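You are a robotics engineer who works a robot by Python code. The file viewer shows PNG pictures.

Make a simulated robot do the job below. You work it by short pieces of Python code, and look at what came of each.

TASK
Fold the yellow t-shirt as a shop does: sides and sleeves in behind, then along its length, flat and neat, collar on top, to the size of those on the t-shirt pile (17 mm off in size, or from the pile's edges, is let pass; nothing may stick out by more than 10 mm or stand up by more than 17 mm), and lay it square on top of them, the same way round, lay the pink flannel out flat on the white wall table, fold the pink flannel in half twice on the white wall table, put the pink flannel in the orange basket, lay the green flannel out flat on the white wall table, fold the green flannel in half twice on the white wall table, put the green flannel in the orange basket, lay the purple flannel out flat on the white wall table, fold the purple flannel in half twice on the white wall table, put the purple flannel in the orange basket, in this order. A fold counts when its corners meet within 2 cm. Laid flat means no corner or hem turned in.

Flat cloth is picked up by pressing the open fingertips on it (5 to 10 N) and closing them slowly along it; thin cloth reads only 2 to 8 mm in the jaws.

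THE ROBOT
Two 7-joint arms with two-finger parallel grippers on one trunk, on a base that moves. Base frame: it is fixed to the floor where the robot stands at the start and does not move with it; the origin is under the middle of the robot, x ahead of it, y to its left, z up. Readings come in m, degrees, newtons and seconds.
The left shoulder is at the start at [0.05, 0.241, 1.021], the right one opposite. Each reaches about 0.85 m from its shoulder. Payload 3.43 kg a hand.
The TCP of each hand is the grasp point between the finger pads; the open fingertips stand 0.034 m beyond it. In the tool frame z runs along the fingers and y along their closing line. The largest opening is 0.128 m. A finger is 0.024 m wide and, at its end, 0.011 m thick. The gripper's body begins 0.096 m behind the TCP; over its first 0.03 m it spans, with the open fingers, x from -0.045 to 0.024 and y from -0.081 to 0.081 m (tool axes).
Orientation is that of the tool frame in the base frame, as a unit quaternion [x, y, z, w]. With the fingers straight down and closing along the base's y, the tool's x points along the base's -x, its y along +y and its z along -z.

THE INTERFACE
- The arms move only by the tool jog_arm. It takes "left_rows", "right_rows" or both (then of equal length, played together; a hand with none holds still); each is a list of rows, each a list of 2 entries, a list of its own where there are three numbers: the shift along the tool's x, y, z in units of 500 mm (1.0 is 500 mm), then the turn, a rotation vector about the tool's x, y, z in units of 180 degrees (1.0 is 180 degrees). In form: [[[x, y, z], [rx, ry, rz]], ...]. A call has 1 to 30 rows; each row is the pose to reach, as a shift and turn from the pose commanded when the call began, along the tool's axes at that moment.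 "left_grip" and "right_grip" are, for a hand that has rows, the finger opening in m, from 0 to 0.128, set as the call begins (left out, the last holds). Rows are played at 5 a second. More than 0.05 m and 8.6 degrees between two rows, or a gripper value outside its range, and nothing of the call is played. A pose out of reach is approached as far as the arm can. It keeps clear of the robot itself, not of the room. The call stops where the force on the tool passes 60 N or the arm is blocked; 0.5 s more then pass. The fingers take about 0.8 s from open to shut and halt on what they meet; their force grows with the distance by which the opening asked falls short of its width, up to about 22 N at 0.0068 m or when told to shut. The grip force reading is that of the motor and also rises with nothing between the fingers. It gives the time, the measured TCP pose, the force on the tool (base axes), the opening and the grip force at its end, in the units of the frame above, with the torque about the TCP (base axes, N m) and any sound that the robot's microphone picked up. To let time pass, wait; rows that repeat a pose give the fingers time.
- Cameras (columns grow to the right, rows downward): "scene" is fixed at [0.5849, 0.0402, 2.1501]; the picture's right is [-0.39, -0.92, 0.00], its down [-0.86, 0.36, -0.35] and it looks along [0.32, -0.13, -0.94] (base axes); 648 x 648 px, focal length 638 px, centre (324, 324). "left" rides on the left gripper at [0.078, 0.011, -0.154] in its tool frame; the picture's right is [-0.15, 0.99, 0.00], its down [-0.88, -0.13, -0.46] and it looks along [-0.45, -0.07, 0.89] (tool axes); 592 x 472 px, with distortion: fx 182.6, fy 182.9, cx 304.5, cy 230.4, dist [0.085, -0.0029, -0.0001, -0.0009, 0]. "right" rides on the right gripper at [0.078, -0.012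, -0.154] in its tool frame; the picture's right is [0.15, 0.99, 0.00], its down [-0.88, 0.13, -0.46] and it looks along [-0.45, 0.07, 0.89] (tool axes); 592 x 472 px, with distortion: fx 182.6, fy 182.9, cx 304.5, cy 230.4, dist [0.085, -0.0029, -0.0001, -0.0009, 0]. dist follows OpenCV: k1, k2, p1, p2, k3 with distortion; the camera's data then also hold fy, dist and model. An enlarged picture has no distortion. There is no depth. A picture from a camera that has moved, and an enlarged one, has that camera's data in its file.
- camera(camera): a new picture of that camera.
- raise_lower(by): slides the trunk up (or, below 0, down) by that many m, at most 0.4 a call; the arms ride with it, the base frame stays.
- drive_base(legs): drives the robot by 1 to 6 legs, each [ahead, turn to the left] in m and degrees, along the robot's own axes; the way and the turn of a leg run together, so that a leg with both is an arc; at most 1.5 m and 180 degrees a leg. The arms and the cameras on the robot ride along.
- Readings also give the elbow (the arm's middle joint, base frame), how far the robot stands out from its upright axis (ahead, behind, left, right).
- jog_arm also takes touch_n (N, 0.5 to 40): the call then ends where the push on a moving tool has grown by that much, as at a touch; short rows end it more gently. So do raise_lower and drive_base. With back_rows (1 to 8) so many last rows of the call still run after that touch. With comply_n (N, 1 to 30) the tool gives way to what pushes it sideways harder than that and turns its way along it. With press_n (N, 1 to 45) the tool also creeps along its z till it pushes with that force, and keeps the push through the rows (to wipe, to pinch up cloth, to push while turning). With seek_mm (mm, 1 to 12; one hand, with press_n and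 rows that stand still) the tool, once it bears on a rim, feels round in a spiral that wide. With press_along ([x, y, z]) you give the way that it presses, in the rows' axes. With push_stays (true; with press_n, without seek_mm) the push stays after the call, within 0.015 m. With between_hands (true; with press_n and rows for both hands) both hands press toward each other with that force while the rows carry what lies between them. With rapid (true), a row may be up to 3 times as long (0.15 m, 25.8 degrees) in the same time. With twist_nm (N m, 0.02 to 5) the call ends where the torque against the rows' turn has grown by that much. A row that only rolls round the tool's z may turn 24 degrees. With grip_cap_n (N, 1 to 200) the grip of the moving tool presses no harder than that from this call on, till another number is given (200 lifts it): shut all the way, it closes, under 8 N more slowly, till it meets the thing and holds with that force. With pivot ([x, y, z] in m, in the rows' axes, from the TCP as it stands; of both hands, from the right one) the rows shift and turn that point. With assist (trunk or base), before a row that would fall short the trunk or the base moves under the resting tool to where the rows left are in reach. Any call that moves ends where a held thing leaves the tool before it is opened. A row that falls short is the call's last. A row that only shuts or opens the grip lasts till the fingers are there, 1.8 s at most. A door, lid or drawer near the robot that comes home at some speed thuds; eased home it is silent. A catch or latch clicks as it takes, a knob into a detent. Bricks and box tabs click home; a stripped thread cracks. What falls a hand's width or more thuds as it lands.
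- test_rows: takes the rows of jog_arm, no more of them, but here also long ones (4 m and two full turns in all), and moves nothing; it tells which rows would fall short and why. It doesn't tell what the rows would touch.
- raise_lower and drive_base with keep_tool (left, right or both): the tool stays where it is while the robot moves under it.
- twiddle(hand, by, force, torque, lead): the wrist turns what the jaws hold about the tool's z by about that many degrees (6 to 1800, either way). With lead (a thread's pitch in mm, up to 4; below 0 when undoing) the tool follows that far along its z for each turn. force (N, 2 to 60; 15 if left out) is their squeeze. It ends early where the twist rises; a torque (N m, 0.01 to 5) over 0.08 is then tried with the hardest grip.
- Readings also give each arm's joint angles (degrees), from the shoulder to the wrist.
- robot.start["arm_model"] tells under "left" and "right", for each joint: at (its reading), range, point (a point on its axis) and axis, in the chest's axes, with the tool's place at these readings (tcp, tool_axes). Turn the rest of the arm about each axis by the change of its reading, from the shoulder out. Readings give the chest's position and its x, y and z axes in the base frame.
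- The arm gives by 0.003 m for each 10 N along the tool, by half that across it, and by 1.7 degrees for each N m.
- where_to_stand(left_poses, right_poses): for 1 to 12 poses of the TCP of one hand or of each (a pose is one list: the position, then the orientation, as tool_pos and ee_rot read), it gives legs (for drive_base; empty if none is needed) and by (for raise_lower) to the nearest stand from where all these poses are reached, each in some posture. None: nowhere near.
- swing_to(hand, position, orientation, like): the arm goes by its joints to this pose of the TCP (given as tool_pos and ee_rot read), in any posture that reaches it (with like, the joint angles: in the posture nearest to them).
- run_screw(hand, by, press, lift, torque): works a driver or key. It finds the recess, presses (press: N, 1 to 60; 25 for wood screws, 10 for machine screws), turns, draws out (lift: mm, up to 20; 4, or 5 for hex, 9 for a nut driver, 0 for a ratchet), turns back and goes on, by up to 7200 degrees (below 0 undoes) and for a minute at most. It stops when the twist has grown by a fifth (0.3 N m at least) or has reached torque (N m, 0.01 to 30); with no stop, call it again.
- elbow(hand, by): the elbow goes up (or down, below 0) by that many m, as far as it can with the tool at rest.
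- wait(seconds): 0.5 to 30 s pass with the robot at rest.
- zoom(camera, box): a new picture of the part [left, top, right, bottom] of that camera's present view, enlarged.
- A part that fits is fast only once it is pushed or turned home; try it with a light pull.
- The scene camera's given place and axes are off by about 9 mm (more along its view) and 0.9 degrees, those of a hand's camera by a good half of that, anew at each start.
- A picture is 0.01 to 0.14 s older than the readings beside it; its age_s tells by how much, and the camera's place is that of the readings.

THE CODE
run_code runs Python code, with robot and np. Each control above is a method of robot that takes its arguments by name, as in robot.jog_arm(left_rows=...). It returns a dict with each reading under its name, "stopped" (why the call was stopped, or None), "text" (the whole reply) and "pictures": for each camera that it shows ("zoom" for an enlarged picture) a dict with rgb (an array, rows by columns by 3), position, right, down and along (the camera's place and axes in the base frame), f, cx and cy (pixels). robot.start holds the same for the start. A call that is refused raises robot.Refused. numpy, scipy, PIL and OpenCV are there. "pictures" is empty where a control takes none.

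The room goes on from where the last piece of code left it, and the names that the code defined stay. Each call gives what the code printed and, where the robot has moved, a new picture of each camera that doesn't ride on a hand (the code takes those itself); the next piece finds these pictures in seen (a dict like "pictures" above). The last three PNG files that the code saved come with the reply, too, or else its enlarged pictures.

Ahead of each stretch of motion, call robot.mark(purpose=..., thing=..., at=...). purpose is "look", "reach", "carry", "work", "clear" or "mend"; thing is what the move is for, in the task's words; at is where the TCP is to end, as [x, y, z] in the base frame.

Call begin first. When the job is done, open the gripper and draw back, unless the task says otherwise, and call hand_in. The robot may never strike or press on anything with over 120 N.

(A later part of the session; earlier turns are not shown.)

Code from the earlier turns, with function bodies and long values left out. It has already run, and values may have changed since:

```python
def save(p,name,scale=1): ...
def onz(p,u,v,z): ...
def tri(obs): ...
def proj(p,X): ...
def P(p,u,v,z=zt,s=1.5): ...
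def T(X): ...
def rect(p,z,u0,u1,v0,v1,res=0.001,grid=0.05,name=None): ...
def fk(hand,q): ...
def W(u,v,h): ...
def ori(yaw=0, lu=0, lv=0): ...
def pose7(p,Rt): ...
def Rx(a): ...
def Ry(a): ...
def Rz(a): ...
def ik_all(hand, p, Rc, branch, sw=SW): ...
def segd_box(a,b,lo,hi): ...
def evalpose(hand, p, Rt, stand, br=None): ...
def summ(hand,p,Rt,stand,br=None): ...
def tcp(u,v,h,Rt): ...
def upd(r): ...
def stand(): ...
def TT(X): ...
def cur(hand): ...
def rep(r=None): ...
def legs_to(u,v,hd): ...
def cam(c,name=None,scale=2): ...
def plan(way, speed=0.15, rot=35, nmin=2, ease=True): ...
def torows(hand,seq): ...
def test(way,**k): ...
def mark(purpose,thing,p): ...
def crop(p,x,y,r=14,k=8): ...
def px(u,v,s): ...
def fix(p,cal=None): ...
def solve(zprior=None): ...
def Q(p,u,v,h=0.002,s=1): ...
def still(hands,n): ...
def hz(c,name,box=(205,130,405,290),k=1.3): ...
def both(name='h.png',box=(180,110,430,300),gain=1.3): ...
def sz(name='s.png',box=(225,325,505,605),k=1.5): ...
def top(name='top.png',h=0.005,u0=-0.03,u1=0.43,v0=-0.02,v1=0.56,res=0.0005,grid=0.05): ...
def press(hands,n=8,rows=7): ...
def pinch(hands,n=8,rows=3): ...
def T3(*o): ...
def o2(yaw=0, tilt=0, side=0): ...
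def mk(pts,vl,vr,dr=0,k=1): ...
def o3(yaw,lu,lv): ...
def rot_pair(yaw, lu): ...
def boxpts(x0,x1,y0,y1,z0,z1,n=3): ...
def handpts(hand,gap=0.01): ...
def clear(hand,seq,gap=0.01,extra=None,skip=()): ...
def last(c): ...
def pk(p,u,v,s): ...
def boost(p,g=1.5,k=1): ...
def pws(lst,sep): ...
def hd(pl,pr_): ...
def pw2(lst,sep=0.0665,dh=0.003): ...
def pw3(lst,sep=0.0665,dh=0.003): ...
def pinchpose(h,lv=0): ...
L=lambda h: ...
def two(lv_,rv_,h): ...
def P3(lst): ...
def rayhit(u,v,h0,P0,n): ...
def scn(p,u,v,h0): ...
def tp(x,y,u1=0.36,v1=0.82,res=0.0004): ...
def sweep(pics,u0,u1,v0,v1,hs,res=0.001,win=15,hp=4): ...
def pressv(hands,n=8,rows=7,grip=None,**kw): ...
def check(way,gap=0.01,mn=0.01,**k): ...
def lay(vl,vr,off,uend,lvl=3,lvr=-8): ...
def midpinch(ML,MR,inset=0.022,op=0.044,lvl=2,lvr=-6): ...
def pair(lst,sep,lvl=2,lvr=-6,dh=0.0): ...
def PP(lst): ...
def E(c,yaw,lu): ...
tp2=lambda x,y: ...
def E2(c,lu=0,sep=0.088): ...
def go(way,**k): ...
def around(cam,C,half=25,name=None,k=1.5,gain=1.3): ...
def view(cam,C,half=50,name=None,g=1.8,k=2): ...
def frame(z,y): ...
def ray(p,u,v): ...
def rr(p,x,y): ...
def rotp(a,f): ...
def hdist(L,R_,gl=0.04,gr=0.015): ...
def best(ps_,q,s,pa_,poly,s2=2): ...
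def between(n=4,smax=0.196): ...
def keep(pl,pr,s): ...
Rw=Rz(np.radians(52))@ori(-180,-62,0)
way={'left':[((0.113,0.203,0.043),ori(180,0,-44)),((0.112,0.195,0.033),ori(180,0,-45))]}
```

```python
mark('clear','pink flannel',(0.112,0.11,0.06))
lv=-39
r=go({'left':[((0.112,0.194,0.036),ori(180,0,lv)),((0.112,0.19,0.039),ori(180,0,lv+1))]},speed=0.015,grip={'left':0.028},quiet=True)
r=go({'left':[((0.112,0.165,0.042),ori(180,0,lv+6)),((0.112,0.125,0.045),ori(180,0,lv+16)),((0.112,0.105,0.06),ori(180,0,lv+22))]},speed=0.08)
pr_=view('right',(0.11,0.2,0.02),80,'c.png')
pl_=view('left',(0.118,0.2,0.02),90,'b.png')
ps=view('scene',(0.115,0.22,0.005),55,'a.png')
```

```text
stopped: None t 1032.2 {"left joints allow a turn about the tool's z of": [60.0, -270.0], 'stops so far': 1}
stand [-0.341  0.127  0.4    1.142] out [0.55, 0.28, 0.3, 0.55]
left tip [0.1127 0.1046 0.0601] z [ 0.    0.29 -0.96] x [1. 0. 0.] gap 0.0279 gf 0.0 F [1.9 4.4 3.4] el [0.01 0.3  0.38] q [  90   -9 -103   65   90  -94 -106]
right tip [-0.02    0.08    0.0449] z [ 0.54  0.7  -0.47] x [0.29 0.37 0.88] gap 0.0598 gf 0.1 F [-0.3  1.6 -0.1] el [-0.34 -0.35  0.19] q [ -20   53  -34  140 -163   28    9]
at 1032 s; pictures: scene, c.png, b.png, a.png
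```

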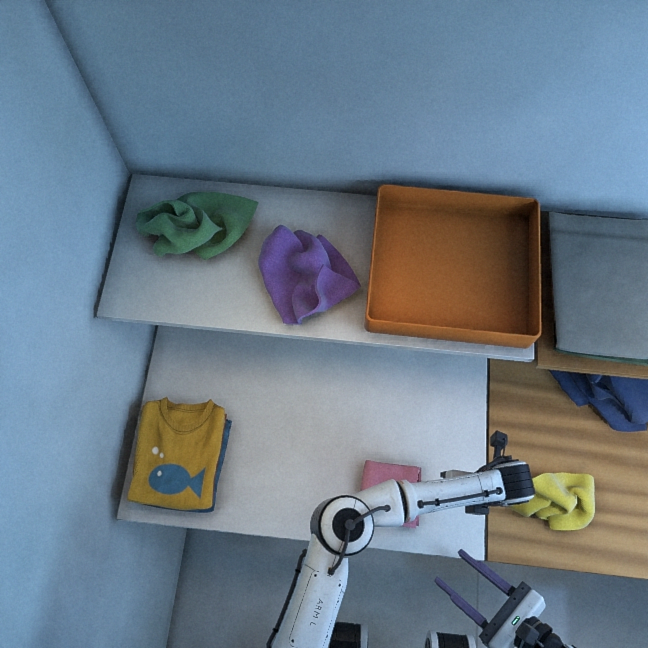

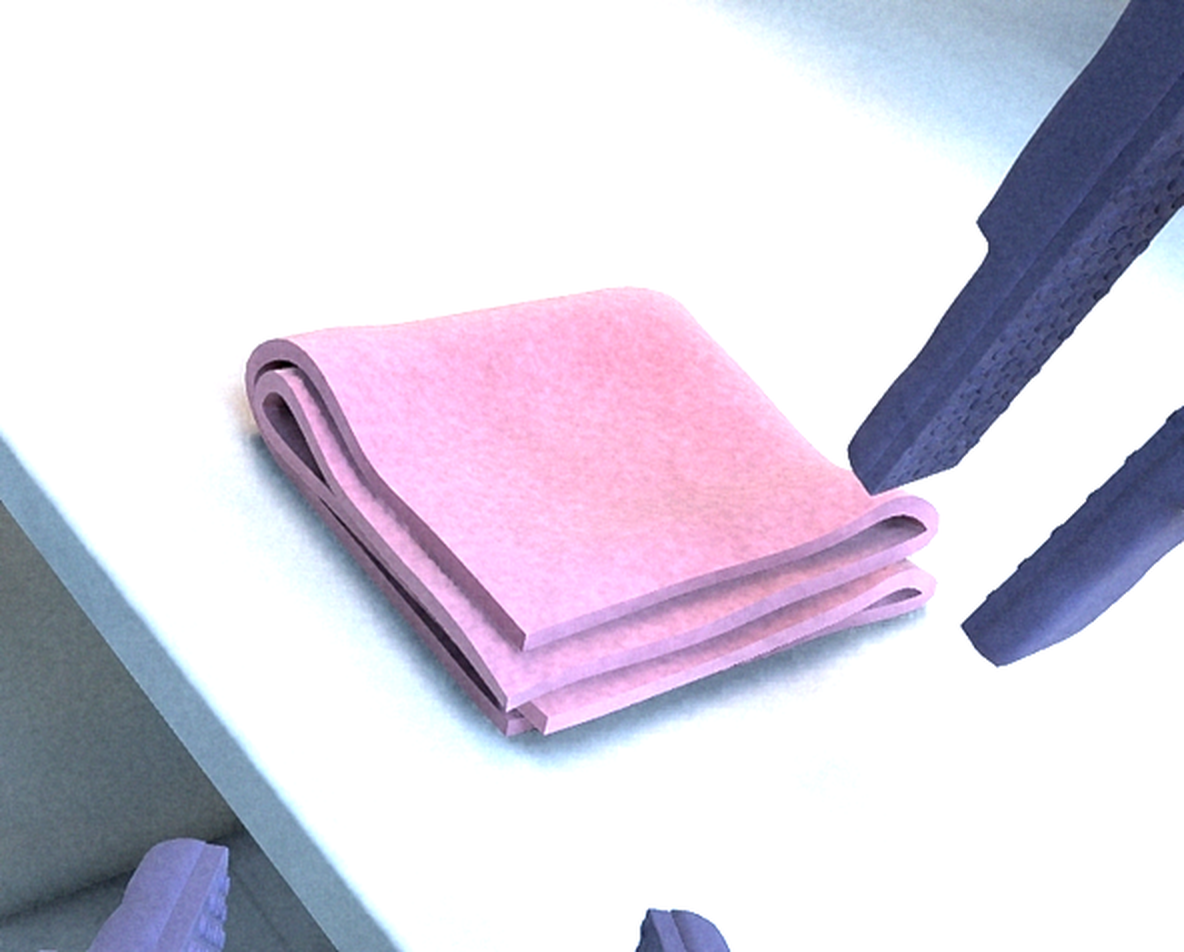

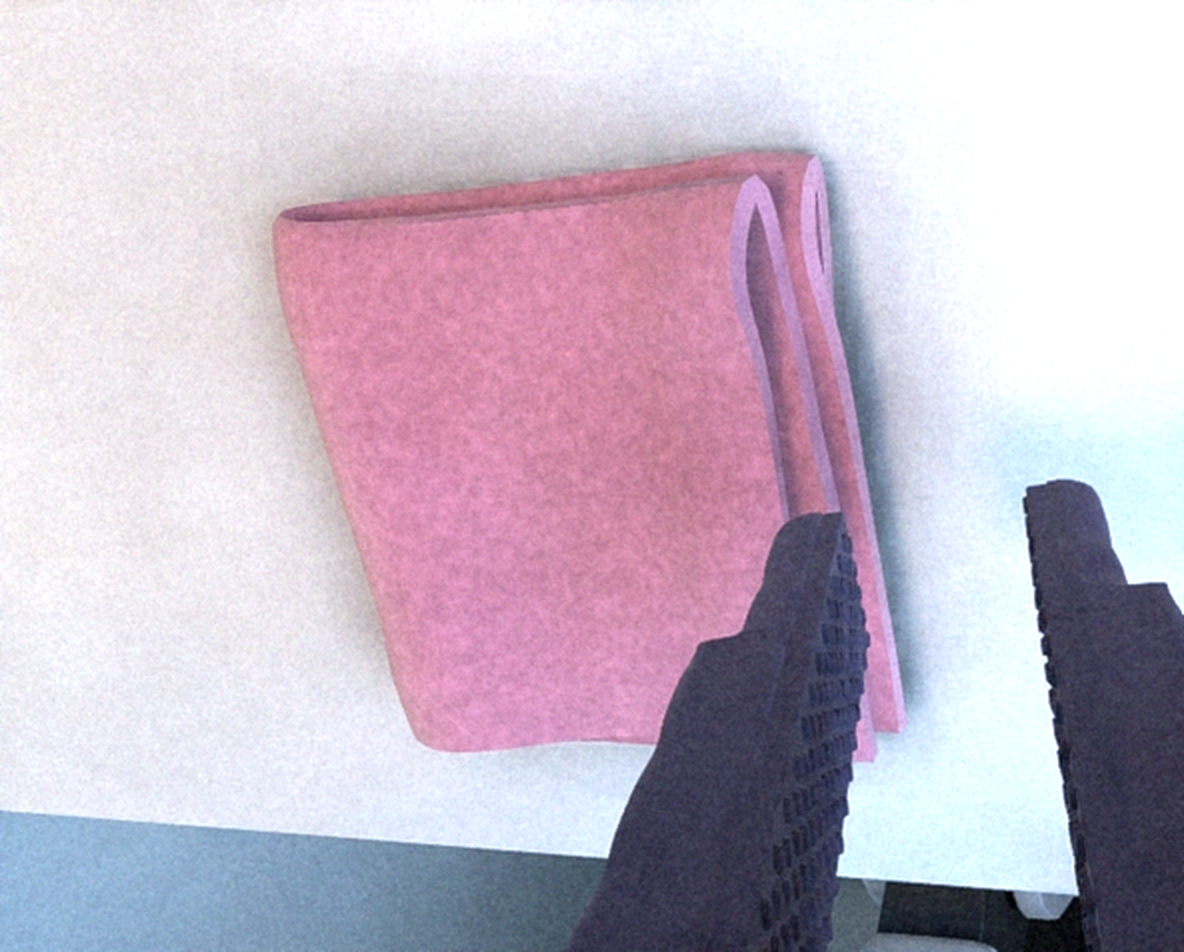

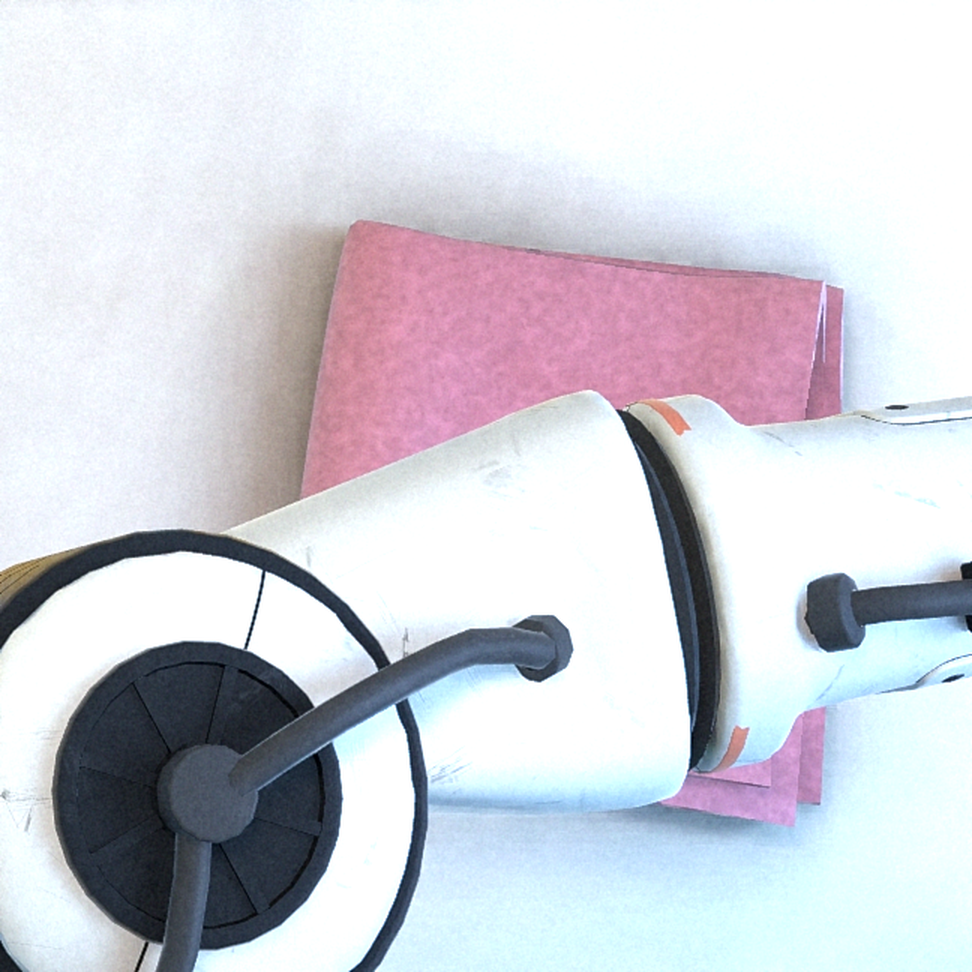

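```python
for nm,(x,y,h) in dict(L4=(770,786,0.024),L3=(795,826,0.018),L2=(820,803,0.012),L1=(780,810,0.007),fr=(843,289,0.008),fl=(355,222,0.02)).items(): print(nm,Q(ps,x,y,h,1.5))
def flat(psi,p,cam):
    # hand pointing +u (turned psi to the left), pitched p down about v; cam=+1: camera on the left (+v), -1: right
    z=np.array([1.,0,0]);x=np.array([0,cam,0.]);y=np.cross(z,x)
    return Ry(np.radians(p))@Rz(np.radians(psi))@np.column_stack([x,y,z])
import re
def tq(way):
    pl=plan(way);n=len(next(iter(pl.values())));idx=np.unique(np.linspace(0,n-1,min(n,30)).round().astype(int))
    t=robot.test_rows(**{h+'_rows':torows(h,[pl[h][i] for i in idx]) for h in pl})['text']
    if 'fall short:' not in t: return 'ok'
    m=re.search(r'\((row.*)\)',t);return m.group(1)[:110] if m else t[:110]
for cam in(1,-1):
  for v in(0.06,0.18):
    for psi in(0,15,30):
      for p in(20,40):
        print(cam,v,psi,p,tq({'right':[((-0.03,v-0.01,0.03),flat(psi,p,cam)),((-0.008,v,0.012),flat(psi,p,cam))]}))
```

```text
L4 [0.0542 0.1521 0.024 ]
L3 [0.0463 0.1451 0.018 ]
L2 [0.0525 0.1387 0.012 ]
L1 [0.0504 0.1473 0.007 ]
fr [0.1726 0.1389 0.008 ]
fl [0.1741 0.2585 0.02  ]
1 0.06 0 20 row 4: joint 4, 5 at its end (1 is at the shoulder); short by 0.006 m and 8.0 degrees; no clear posture reache
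1 0.06 0 40 row 3: joint 4, 5 at its end (1 is at the shoulder); short by 0.003 m and 3.0 degrees; no clear posture reache
1 0.06 15 20 row 5: joint 4, 5 at its end (1 is at the shoulder); short by 0.005 m and 7.0 degrees; no clear posture reache
1 0.06 15 40 row 4: joint 4, 5 at its end (1 is at the shoulder); short by 0.005 m and 6.0 degrees; no clear posture reache
1 0.06 30 20 row 7: the arm would meet the robot's body; short by 0.003 m and 8.0 degrees; no clear posture reaches the las
1 0.06 30 40 row 6: joint 4, 5 at its end (1 is at the shoulder); short by 0.003 m and 7.0 degrees; another posture of the 
1 0.18 0 20 row 4: joint 4, 5 at its end (1 is at the shoulder); short by 0.005 m and 3.0 degrees; no clear posture reache
1 0.18 0 40 row 4: joint 4, 5 at its end (1 is at the shoulder); short by 0.011 m and 7.0 degrees; no clear posture reache
1 0.18 15 20 row 5: the arm would meet the robot's body; short by 0.009 m and 7.0 degrees; no clear posture reaches the las
1 0.18 15 40 row 5: joint 4, 5 at its end (1 is at the shoulder); short by 0.01 m and 7.0 degrees; no clear posture reaches
1 0.18 30 20 row 6: the arm would meet the robot's body; short by 0.01 m and 7.0 degrees; no clear posture reaches the last
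1 0.18 30 40 row 6: the arm would meet the robot's body; short by 0.007 m and 4.0 degrees; no clear posture reaches the las
-1 0.06 0 20 row 8: the arm would meet the robot's body; short by 0.002 m and 6.0 degrees; no clear posture reaches the las
-1 0.06 0 40 row 8: the arm would meet the robot's body; short by 0.001 m and 3.0 degrees; no clear posture reaches the las
-1 0.06 15 20 row 11: the arm would meet the robot's body; short by 0.001 m and 6.0 degrees; no clear posture reaches the la
-1 0.06 15 40 row 13: the arm would meet the robot's body; short by 0.0 m and 4.0 degrees; no clear posture reaches the last
-1 0.06 30 20 row 16: the arm would meet the robot's body; short by 0.001 m and 3.0 degrees; the last pose is in reach with 
-1 0.06 30 40 row 19: joint 4 at its end (1 is at the shoulder); short by 0.001 m and 6.0 degrees; another posture of the ar
-1 0.18 0 20 row 6: the arm would meet the robot's body; short by 0.004 m and 4.0 degrees; no clear posture reaches the las
-1 0.18 0 40 row 7: the arm would meet the robot's body; short by 0.007 m and 8.0 degrees; no clear posture reaches the las
-1 0.18 15 20 row 8: the arm would meet the robot's body; short by 0.007 m and 8.0 degrees; no clear posture reaches the las
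-1 0.18 15 40 row 8: the arm would meet the robot's body; short by 0.004 m and 5.0 degrees; no clear posture reaches the las
-1 0.18 30 20 row 10: the arm would meet the robot's body; short by 0.008 m and 8.0 degrees; no clear posture reaches the la
-1 0.18 30 40 row 11: the arm would meet the robot's body; short by 0.007 m and 7.0 degrees; no clear posture reaches the la
at 1032 s; pictures: scene
```

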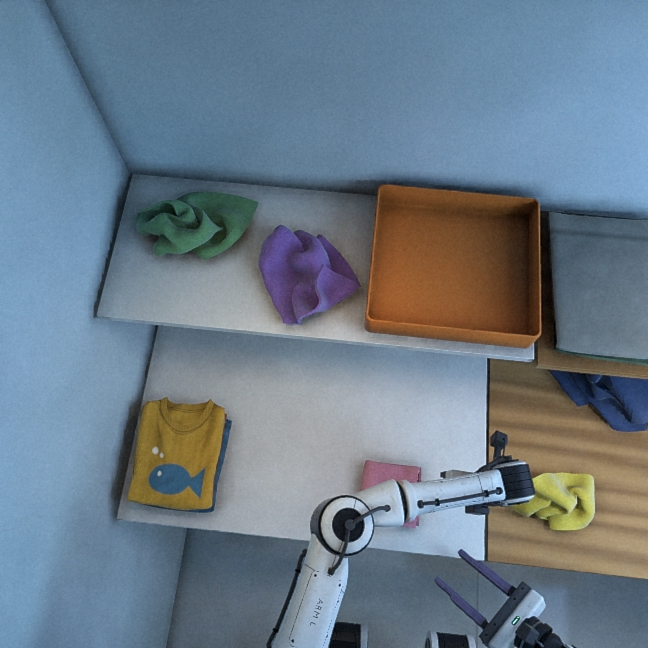

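```python
for cam in(1,-1):
  for v in(0.36,0.42,0.48):
    for psi in(0,-15,-30):
      for p in(15,35):
        pre=[((0.12,0.2,0.06),ori(180,0,0)),((0.05,v,0.06),ori(180 if cam==1 else 220,0,10)),((0.0,v,0.06),Rz(np.radians(psi-10))@ori(90 if cam==-1 else 270,-30,0)@np.eye(3))]
        w={'left':pre[:2]+[((-0.02,v,0.05),flat(psi-10,60,cam)),((-0.05,v+0.01,0.02),flat(psi-10,p+5,cam)),((-0.008,v,0.012),flat(psi,p,cam))]}
        print(cam,v,psi,p,tq(w))
```

```text
1 0.36 0 15 row 19: joint 4 at its end (1 is at the shoulder); short by 0.005 m and 4.0 degrees; another posture of the ar
1 0.36 0 35 row 20: joint 4 at its end (1 is at the shoulder); short by 0.003 m and 2.0 degrees; another posture of the ar
1 0.36 -15 15 row 23: joint 4 at its end (1 is at the shoulder); short by 0.02 m and 11.0 degrees; another posture of the ar
1 0.36 -15 35 row 24: joint 4 at its end (1 is at the shoulder); short by 0.013 m and 5.0 degrees; another posture of the ar
1 0.36 -30 15 row 25: joint 3, 7 at its end (1 is at the shoulder); short by 0.01 m and 5.0 degrees; another posture of the 
1 0.36 -30 35 row 26: joint 3, 7 at its end (1 is at the shoulder); short by 0.007 m and 2.0 degrees; another posture of the
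1 0.42 0 15 row 21: joint 4 at its end (1 is at the shoulder); short by 0.005 m and 5.0 degrees; another posture of the ar
1 0.42 0 35 row 23: joint 4 at its end (1 is at the shoulder); short by 0.005 m and 4.0 degrees; another posture of the ar
1 0.42 -15 15 ok
1 0.42 -15 35 ok
1 0.42 -30 15 row 26: joint 3, 7 at its end (1 is at the shoulder); short by 0.013 m and 7.0 degrees; another posture of the
1 0.42 -30 35 row 28: joint 3, 7 at its end (1 is at the shoulder); short by 0.007 m and 3.0 degrees; another posture of the
1 0.48 0 15 row 27: joint 3 at its end (1 is at the shoulder); short by 0.012 m and 7.0 degrees; another posture of the ar
1 0.48 0 35 row 28: joint 3 at its end (1 is at the shoulder); short by 0.007 m and 4.0 degrees; another posture of the ar
1 0.48 -15 15 row 28: joint 2, 3, 7 at its end (1 is at the shoulder); short by 0.015 m and 12.0 degrees; another posture of
1 0.48 -15 35 row 29: joint 3, 7 at its end (1 is at the shoulder); short by 0.009 m and 2.0 degrees; another posture of the
1 0.48 -30 15 row 28: joint 2, 7 at its end (1 is at the shoulder); short by 0.012 m and 10.0 degrees; another posture of th
1 0.48 -30 35 ok
-1 0.36 0 15 row 18: joint 4 at its end (1 is at the shoulder); short by 0.004 m and 4.0 degrees; another posture of the ar
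-1 0.36 0 35 row 20: joint 4 at its end (1 is at the shoulder); short by 0.006 m and 7.0 degrees; another posture of the ar
-1 0.36 -15 15 row 17: joint 4 at its end (1 is at the shoulder); short by 0.005 m and 7.0 degrees; another posture of the ar
-1 0.36 -15 35 row 19: joint 4 at its end (1 is at the shoulder); short by 0.004 m and 7.0 degrees; another posture of the ar
-1 0.36 -30 15 row 17: joint 4 at its end (1 is at the shoulder); short by 0.007 m and 10.0 degrees; another posture of the a
-1 0.36 -30 35 row 28: joint 3, 7 at its end (1 is at the shoulder); short by 0.015 m and 7.0 degrees; another posture of the
-1 0.42 0 15 row 19: joint 4 at its end (1 is at the shoulder); short by 0.004 m and 5.0 degrees; another posture of the ar
-1 0.42 0 35 row 21: joint 4 at its end (1 is at the shoulder); short by 0.006 m and 7.0 degrees; another posture of the ar
-1 0.42 -15 15 row 27: joint 3, 7 at its end (1 is at the shoulder); short by 0.014 m and 7.0 degrees; another posture of the
-1 0.42 -15 35 ok
-1 0.42 -30 15 row 27: joint 3, 7 at its end (1 is at the shoulder); short by 0.014 m and 8.0 degrees; another posture of the
-1 0.42 -30 35 row 29: joint 3, 7 at its end (1 is at the shoulder); short by 0.021 m and 8.0 degrees; another posture of the
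-1 0.48 0 15 ok
-1 0.48 0 35 ok
-1 0.48 -15 15 row 28: joint 2, 3, 7 at its end (1 is at the shoulder); short by 0.01 m and 6.0 degrees; another posture of t
-1 0.48 -15 35 row 29: joint 3, 7 at its end (1 is at the shoulder); short by 0.005 m and 1.0 degrees; another posture of the
-1 0.48 -30 15 row 17: joint 7 at its end (1 is at the shoulder); short by 0.002 m and 3.0 degrees; another posture of the ar
-1 0.48 -30 35 row 19: joint 7 at its end (1 is at the shoulder); short by 0.006 m and 11.0 degrees; another posture of the a
at 1032 s; pictures: scene
```

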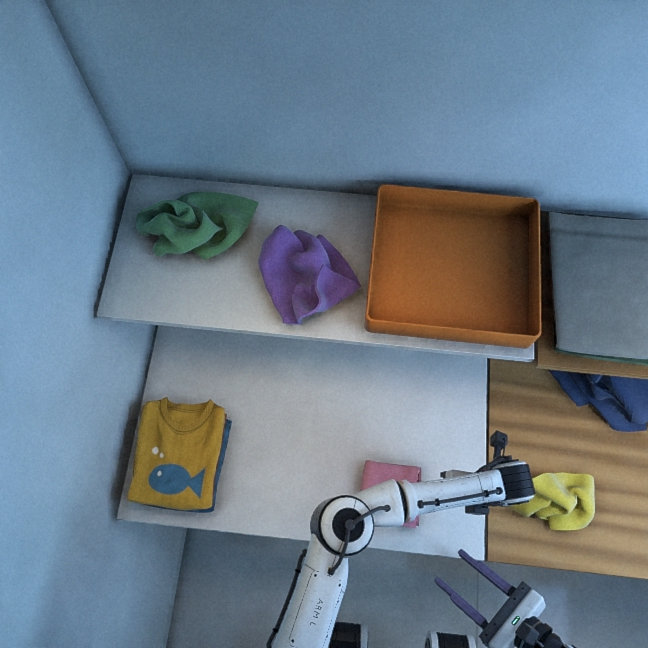

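```python
C0=np.array([0.051,0.146,0]);C1=np.array([-0.06,0.128,0]);M32=Rz(np.radians(-32))
P0=np.array([0.134,0.211,0.0]);P1=C1+M32@(P0-C0);print(P1)
e=np.array([0.819,-0.574,0]);n=np.array([0.574,0.819,0]);G=C1+0.042*e+0.021*n+[0,0,0.009];print(G)
Rg=Rz(np.radians(55))@flat(0,20,-1)
Z=np.array([0,0,1.])
way={'left':[(np.array([0.125,0.16,0.06]),ori(180,0,-8)),(P0+0.04*Z,ori(180,0,0)),(P0+0.018*Z,ori(180,0,0)),(P1+0.018*Z,ori(148,0,0)),(P1+0.018*Z,ori(148,0,0))],
 'right':[(np.array([-0.03,0.07,0.045]),Rw),(G-0.08*n+0.03*Z,Rz(np.radians(55))@Ry(np.radians(24))@Rx(np.radians(-45))@flat(0,0,-1)),(G-0.07*n+0.012*Z,Rg),(G-0.06*n+0.005*Z,Rg),(G,Rg)]}
check(way,0.055,mn=-0.01)
```

```text
[0.0448 0.1391 0.    ]
[-0.0135  0.1211  0.009 ]
left {}
right {'table': (-0.023, 'body', 23)}
hands 0.016 23 of 24
24 rows; every row is in reach
*** NOT OK
at 1032 s; pictures: scene
```

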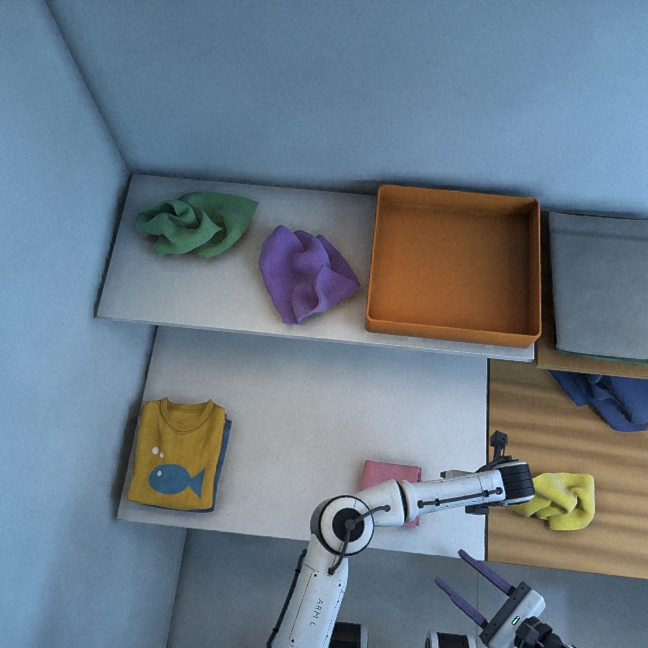

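```python
X=handpts('right',0.055)
for k,v in X.items():
    P=G+v@Rg.T;print(k,P.min(0).round(3),P.max(0).round(3), 'below table umax', P[P[:,2]<0.004][:,0].max().round(3) if (P[:,2]<0.004).any() else None)
```

```text
fing [-0.106 -0.002 -0.027] [0.004 0.139 0.103] below table umax -0.009
body [-0.168 -0.059 -0.023] [-0.045  0.072  0.148] below table umax -0.077
cam [-0.082 -0.11   0.062] [-0.023 -0.046  0.114] below table umax None
wrist [-0.212 -0.138  0.035] [-0.084 -0.004  0.154] below table umax None
at 1032 s; pictures: none, as the robot has not moved
```

```python
mark('reach','pink flannel',tuple(P0+0.025*Z))
way={'left':[(np.array([0.122,0.15,0.065]),ori(180,0,-9)),(P0+[0,-0.008,0.05],ori(180,0,-1)),(P0+0.028*Z,ori(180,0,0))],
 'right':[(np.array([-0.04,0.065,0.04]),Rz(np.radians(54))@Ry(np.radians(26))@Rx(np.radians(-60))@flat(0,0,-1)),(G-0.08*n+0.025*Z,Rz(np.radians(55))@Ry(np.radians(22))@Rx(np.radians(-20))@flat(0,0,-1)),(G-0.075*n+0.012*Z,Rg)]}
if test(way):
    r=go(way,grip={'left':0.05,'right':0.06},rot=45)
    press(['left'],5,7)
    pr_=view('right',(0.11,0.2,0.02),80,'c.png')
    pl_=view('left',(0.118,0.2,0.02),100,'b.png')
```

```text
15 rows; every row is in reach
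stopped: None t 1035.3 {"left joints allow a turn about the tool's z of": [50.0, -290.0], "right joints allow a turn about the tool's z of": [160.0, -140.0], 'stops so far': 1}
stand [-0.341  0.127  0.4    1.146] out [0.58, 0.28, 0.41, 0.57]
left tip [0.1336 0.2111 0.0286] z [ 0. -0. -1.] x [1. 0. 0.] gap 0.0499 gf 0.0 F [2.4 2.3 4. ] el [-0.    0.47  0.36] q [  85   23  -99   89   85  -79 -113]
right tip [-0.0567  0.0599  0.021 ] z [ 0.54  0.77 -0.34] x [ 0.82 -0.57 -0.  ] gap 0.0598 gf 0.0 F [ 0.3 -0.1  0.7] el [-0.36 -0.37  0.23] q [ -32   58  -32  131 -108    0   38]
stopped: None t 1036.9 {'left_mean force': [3.2, 1.45, 4.04], 'right_mean force': [-0.36, -0.73, 1.39], "left joints allow a turn about the tool's z of": [50.0, -290.0], 'stops so far': 1}
stand [-0.341  0.127  0.4    1.146] out [0.58, 0.28, 0.41, 0.57]
left tip [0.1338 0.2115 0.0276] z [ 0. -0. -1.] x [1. 0. 0.] gap 0.0499 gf 0.1 F [1.9 3.1 3.1] el [-0.    0.47  0.36] q [  85   23  -99   89   85  -78 -113]
right tip [-0.0568  0.0599  0.0209] z [ 0.54  0.77 -0.34] x [ 0.82 -0.57  0.  ] gap 0.0598 gf 0.0 F [ 0.4 -0.8  1.3] el [-0.36 -0.37  0.23] q [ -32   58  -32  131 -108    0   38]
at 1037 s; pictures: scene, c.png, b.png
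```

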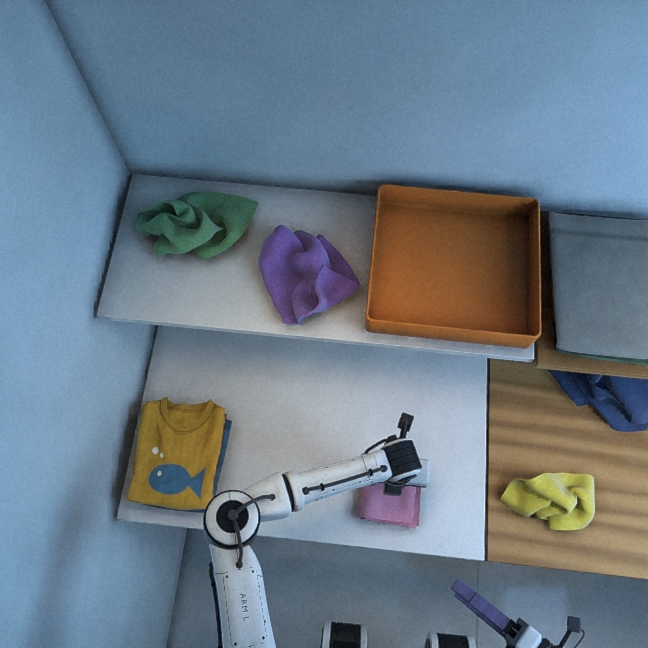

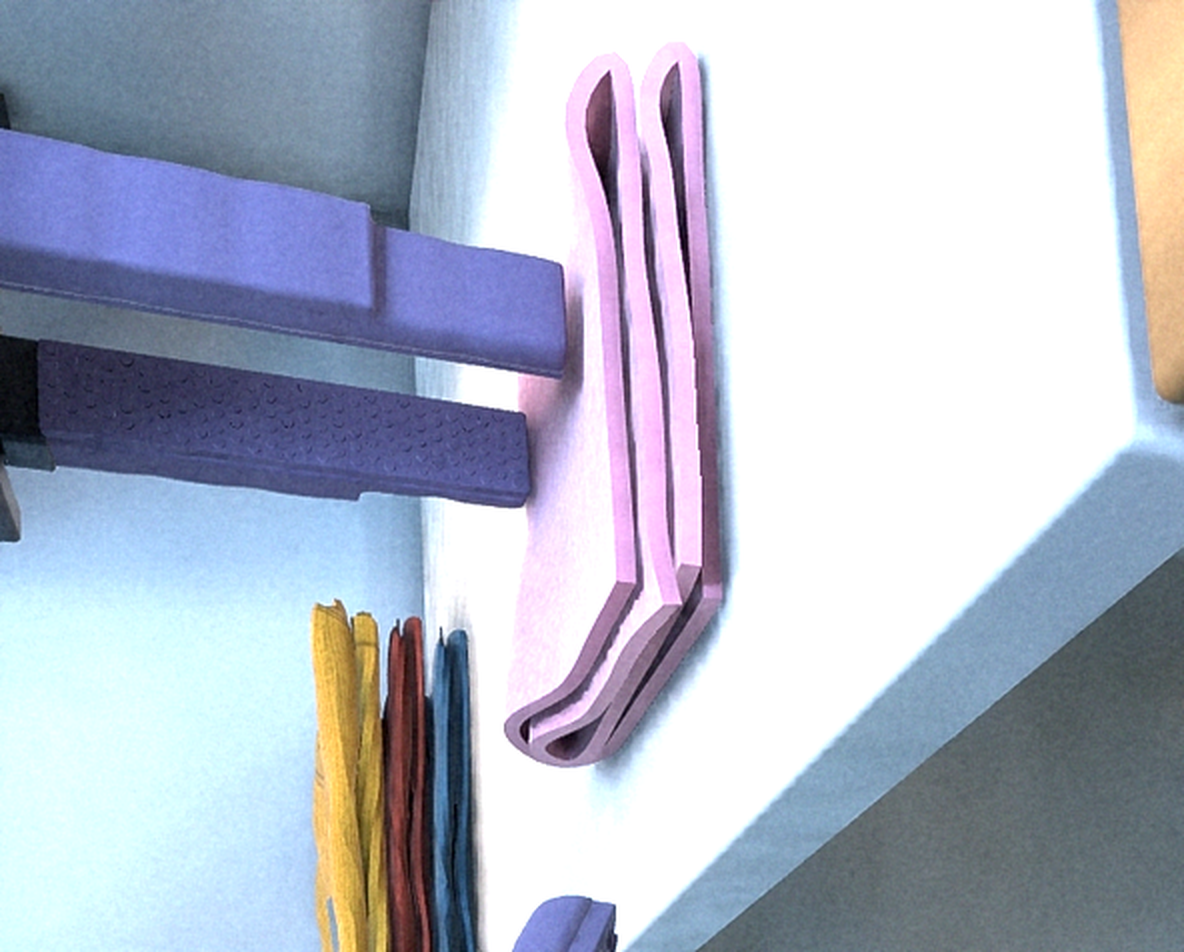

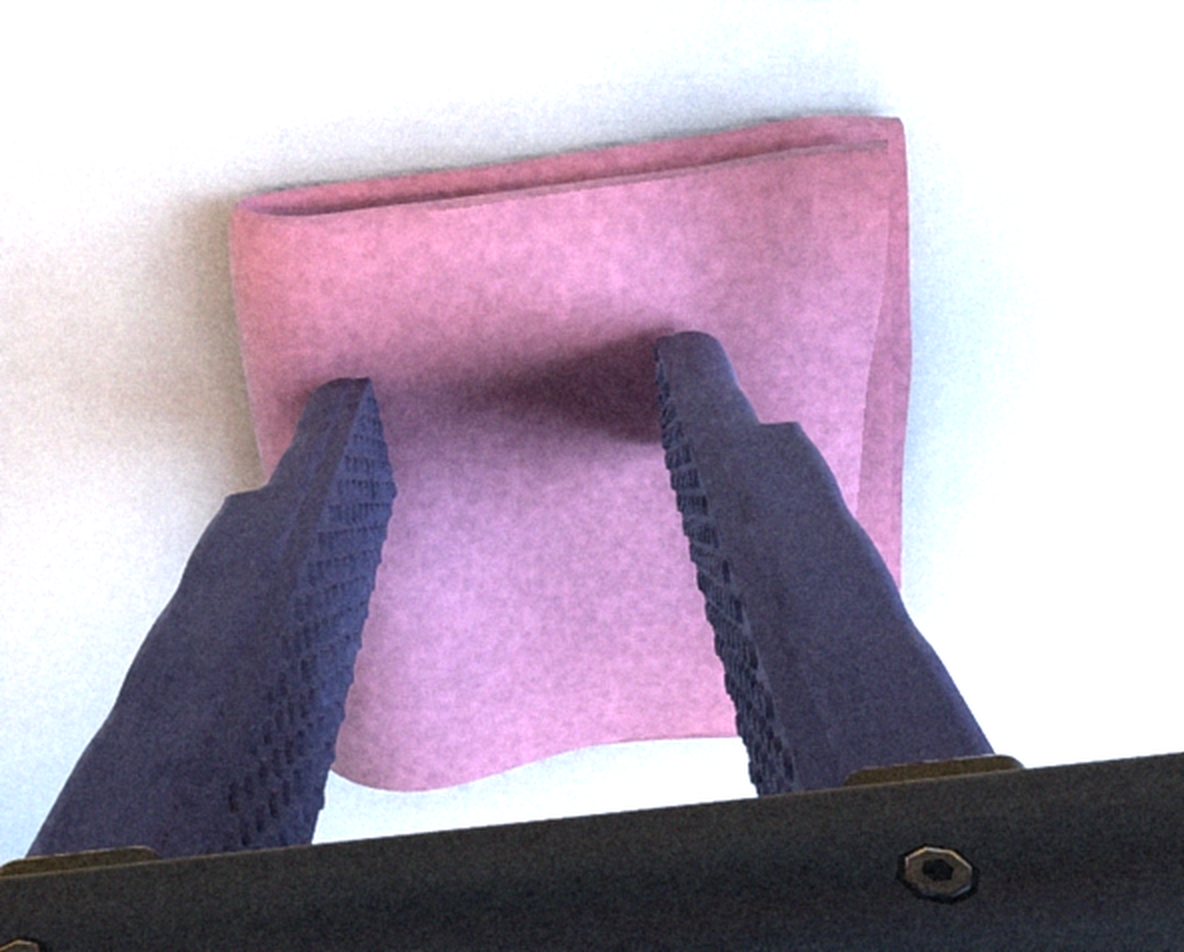

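```python
mark('carry','pink flannel',tuple(P1+0.02*Z))
press(['left'],8,6)
h0=cur('left')[0][2]-0.0008
if h0<0.024:
    r=go({'left':[((P0+P1)/2+h0*Z,ori(164,0,0)),(P1+h0*Z,ori(148,0,0))]},speed=0.06)
pr_=view('right',(0.0,0.13,0.01),100,'c.png')
pl_=view('left',(0.02,0.14,0.02),110,'b.png')
ps=view('scene',(0.02,0.14,0.005),55,'a.png')
```

```text
stopped: None t 1038.5 {'left_mean force': [3.53, 1.32, 4.48], 'right_mean force': [0.13, -0.63, 1.21], "left joints allow a turn about the tool's z of": [50.0, -290.0], 'stops so far': 1}
stand [-0.341  0.127  0.4    1.146] out [0.58, 0.28, 0.41, 0.57]
left tip [0.1337 0.2117 0.0212] z [ 0. -0. -1.] x [1. 0. 0.] gap 0.0499 gf 0.3 F [2.2 1.6 5.2] el [-0.    0.47  0.35] q [  84   23 -100   88   85  -78 -114]
right tip [-0.0569  0.0598  0.0209] z [ 0.54  0.77 -0.34] x [ 0.82 -0.57  0.  ] gap 0.0598 gf 0.0 F [ 0.3 -0.5  1. ] el [-0.36 -0.37  0.23] q [ -32   58  -32  131 -108    0   38]
stopped: None t 1041.2 {"left joints allow a turn about the tool's z of": [40.0, -310.0], 'stops so far': 1}
stand [-0.341  0.127  0.4    1.146] out [0.47, 0.28, 0.35, 0.57]
left tip [0.0452 0.1389 0.0204] z [-0.  0. -1.] x [ 0.85 -0.53 -0.  ] gap 0.0499 gf 0.2 F [4.4 4.3 5.1] el [0.01 0.43 0.35] q [  84   14 -101  100   82  -79 -125]
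right tip [-0.0569  0.0598  0.0209] z [ 0.54  0.77 -0.34] x [ 0.82 -0.57  0.  ] gap 0.0598 gf 0.0 F [0.9 1.5 0.6] el [-0.36 -0.37  0.23] q [ -32   58  -32  131 -108    0   38]
at 1041 s; pictures: scene, c.png, b.png, a.png
```

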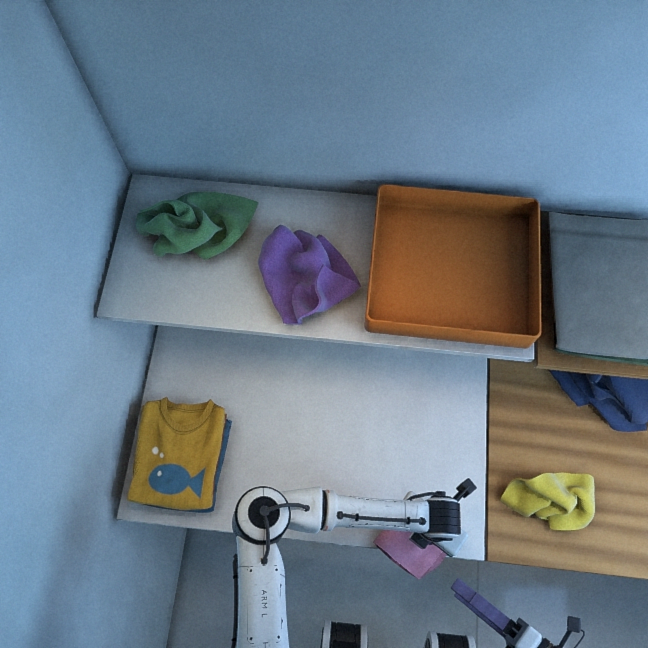

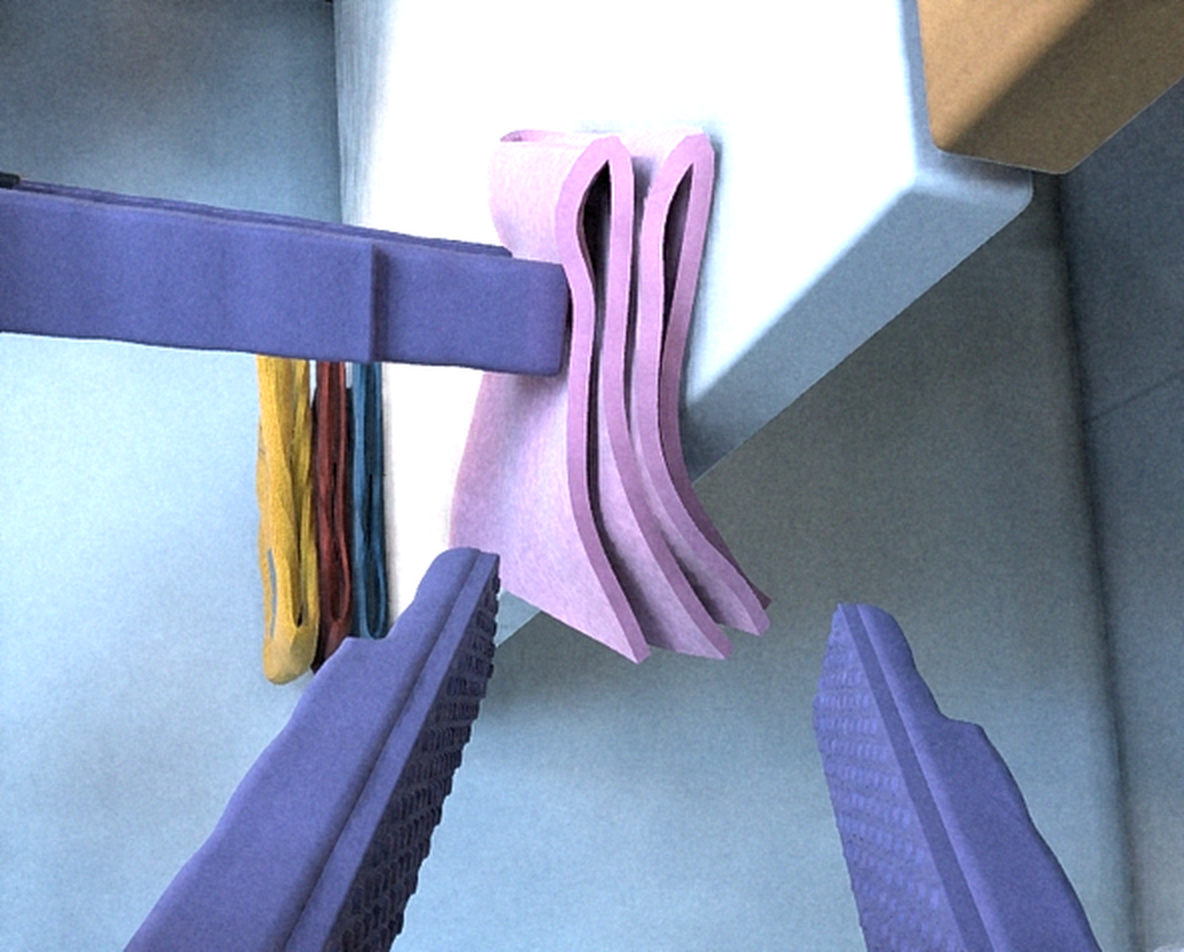

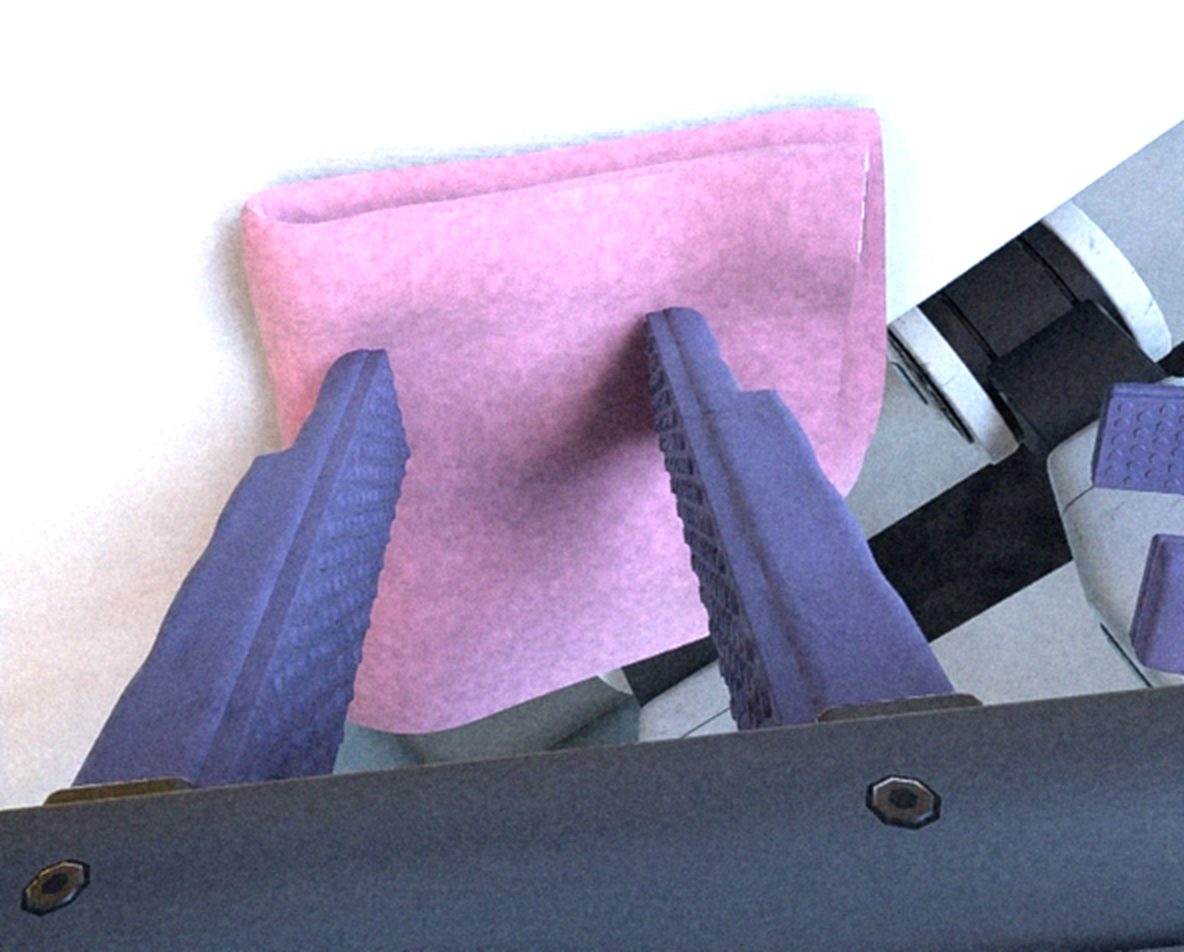

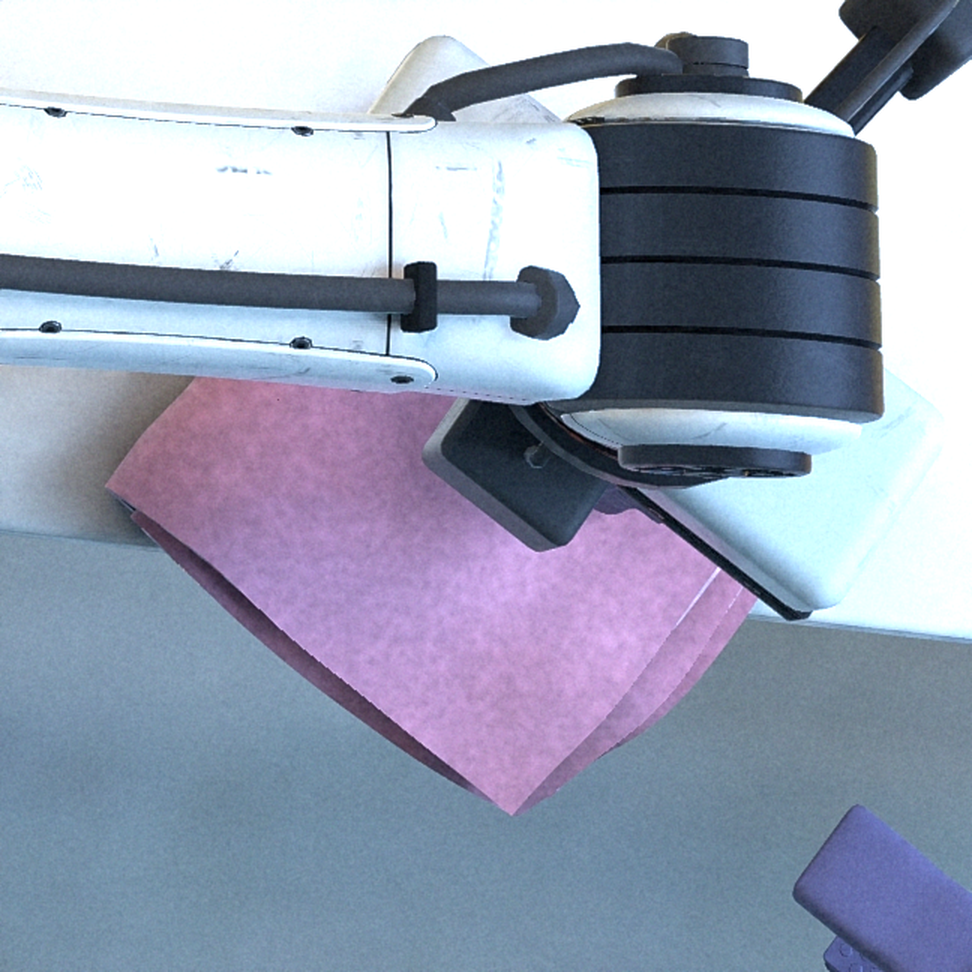

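```python
for nm,(x,y,h) in dict(c=(515,815,0.01),e4=(630,680,0.02),e2=(690,690,0.0),tab=(850,626,0.0)).items():
    q=Q(ps,x,y,h,1.5);print(nm,q,'depth',round((G-q)[:2]@n[:2],4),'along',round((G-q)[:2]@e[:2],4))
G2=G+0.002*n
mark('reach','pink flannel',tuple(G2))
r=go({'right':[(G2-0.04*n-0.002*Z,Rg),(G2-0.003*Z,Rg)]},speed=0.06,grip={'right':0.066},touch_n=8) if False else go({'right':[(G2-0.04*n-0.002*Z,Rg),(G2-0.003*Z,Rg)]},speed=0.06,grip={'right':0.066})
pr_=view('right',(0.0,0.13,0.01),80,'c.png')
ps=view('scene',(0.0,0.13,0.005),45,'a.png')
```

```text
c [-0.0499  0.1321  0.01  ] depth 0.0118 along 0.0361
e4 [-0.0186  0.1089  0.02  ] depth 0.0129 along -0.0029
e2 [-0.0187  0.0919  0.    ] depth 0.0269 along -0.0125
tab [-0.0009  0.0556  0.    ] depth 0.0464 along -0.048
stopped: None t 1043.5 {"right joints allow a turn about the tool's z of": [140.0, -260.0], 'stops so far': 1}
stand [-0.341  0.127  0.4    1.145] out [0.47, 0.28, 0.35, 0.47]
left tip [0.0453 0.139  0.0204] z [-0.    0.01 -1.  ] x [ 0.85 -0.53 -0.  ] gap 0.0499 gf 0.0 F [3.4 3.1 5.2] el [0.01 0.43 0.35] q [  84   14 -101  100   82  -79 -125]
right tip [-0.0119  0.1228  0.0062] z [ 0.54  0.77 -0.34] x [ 0.82 -0.58  0.  ] gap 0.0657 gf 0.0 F [ 0.2  0.8 -0.5] el [-0.39 -0.27  0.14] q [ -26   32  -28  125 -126   22   44]
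at 1043 s; pictures: scene, c.png, a.png
```

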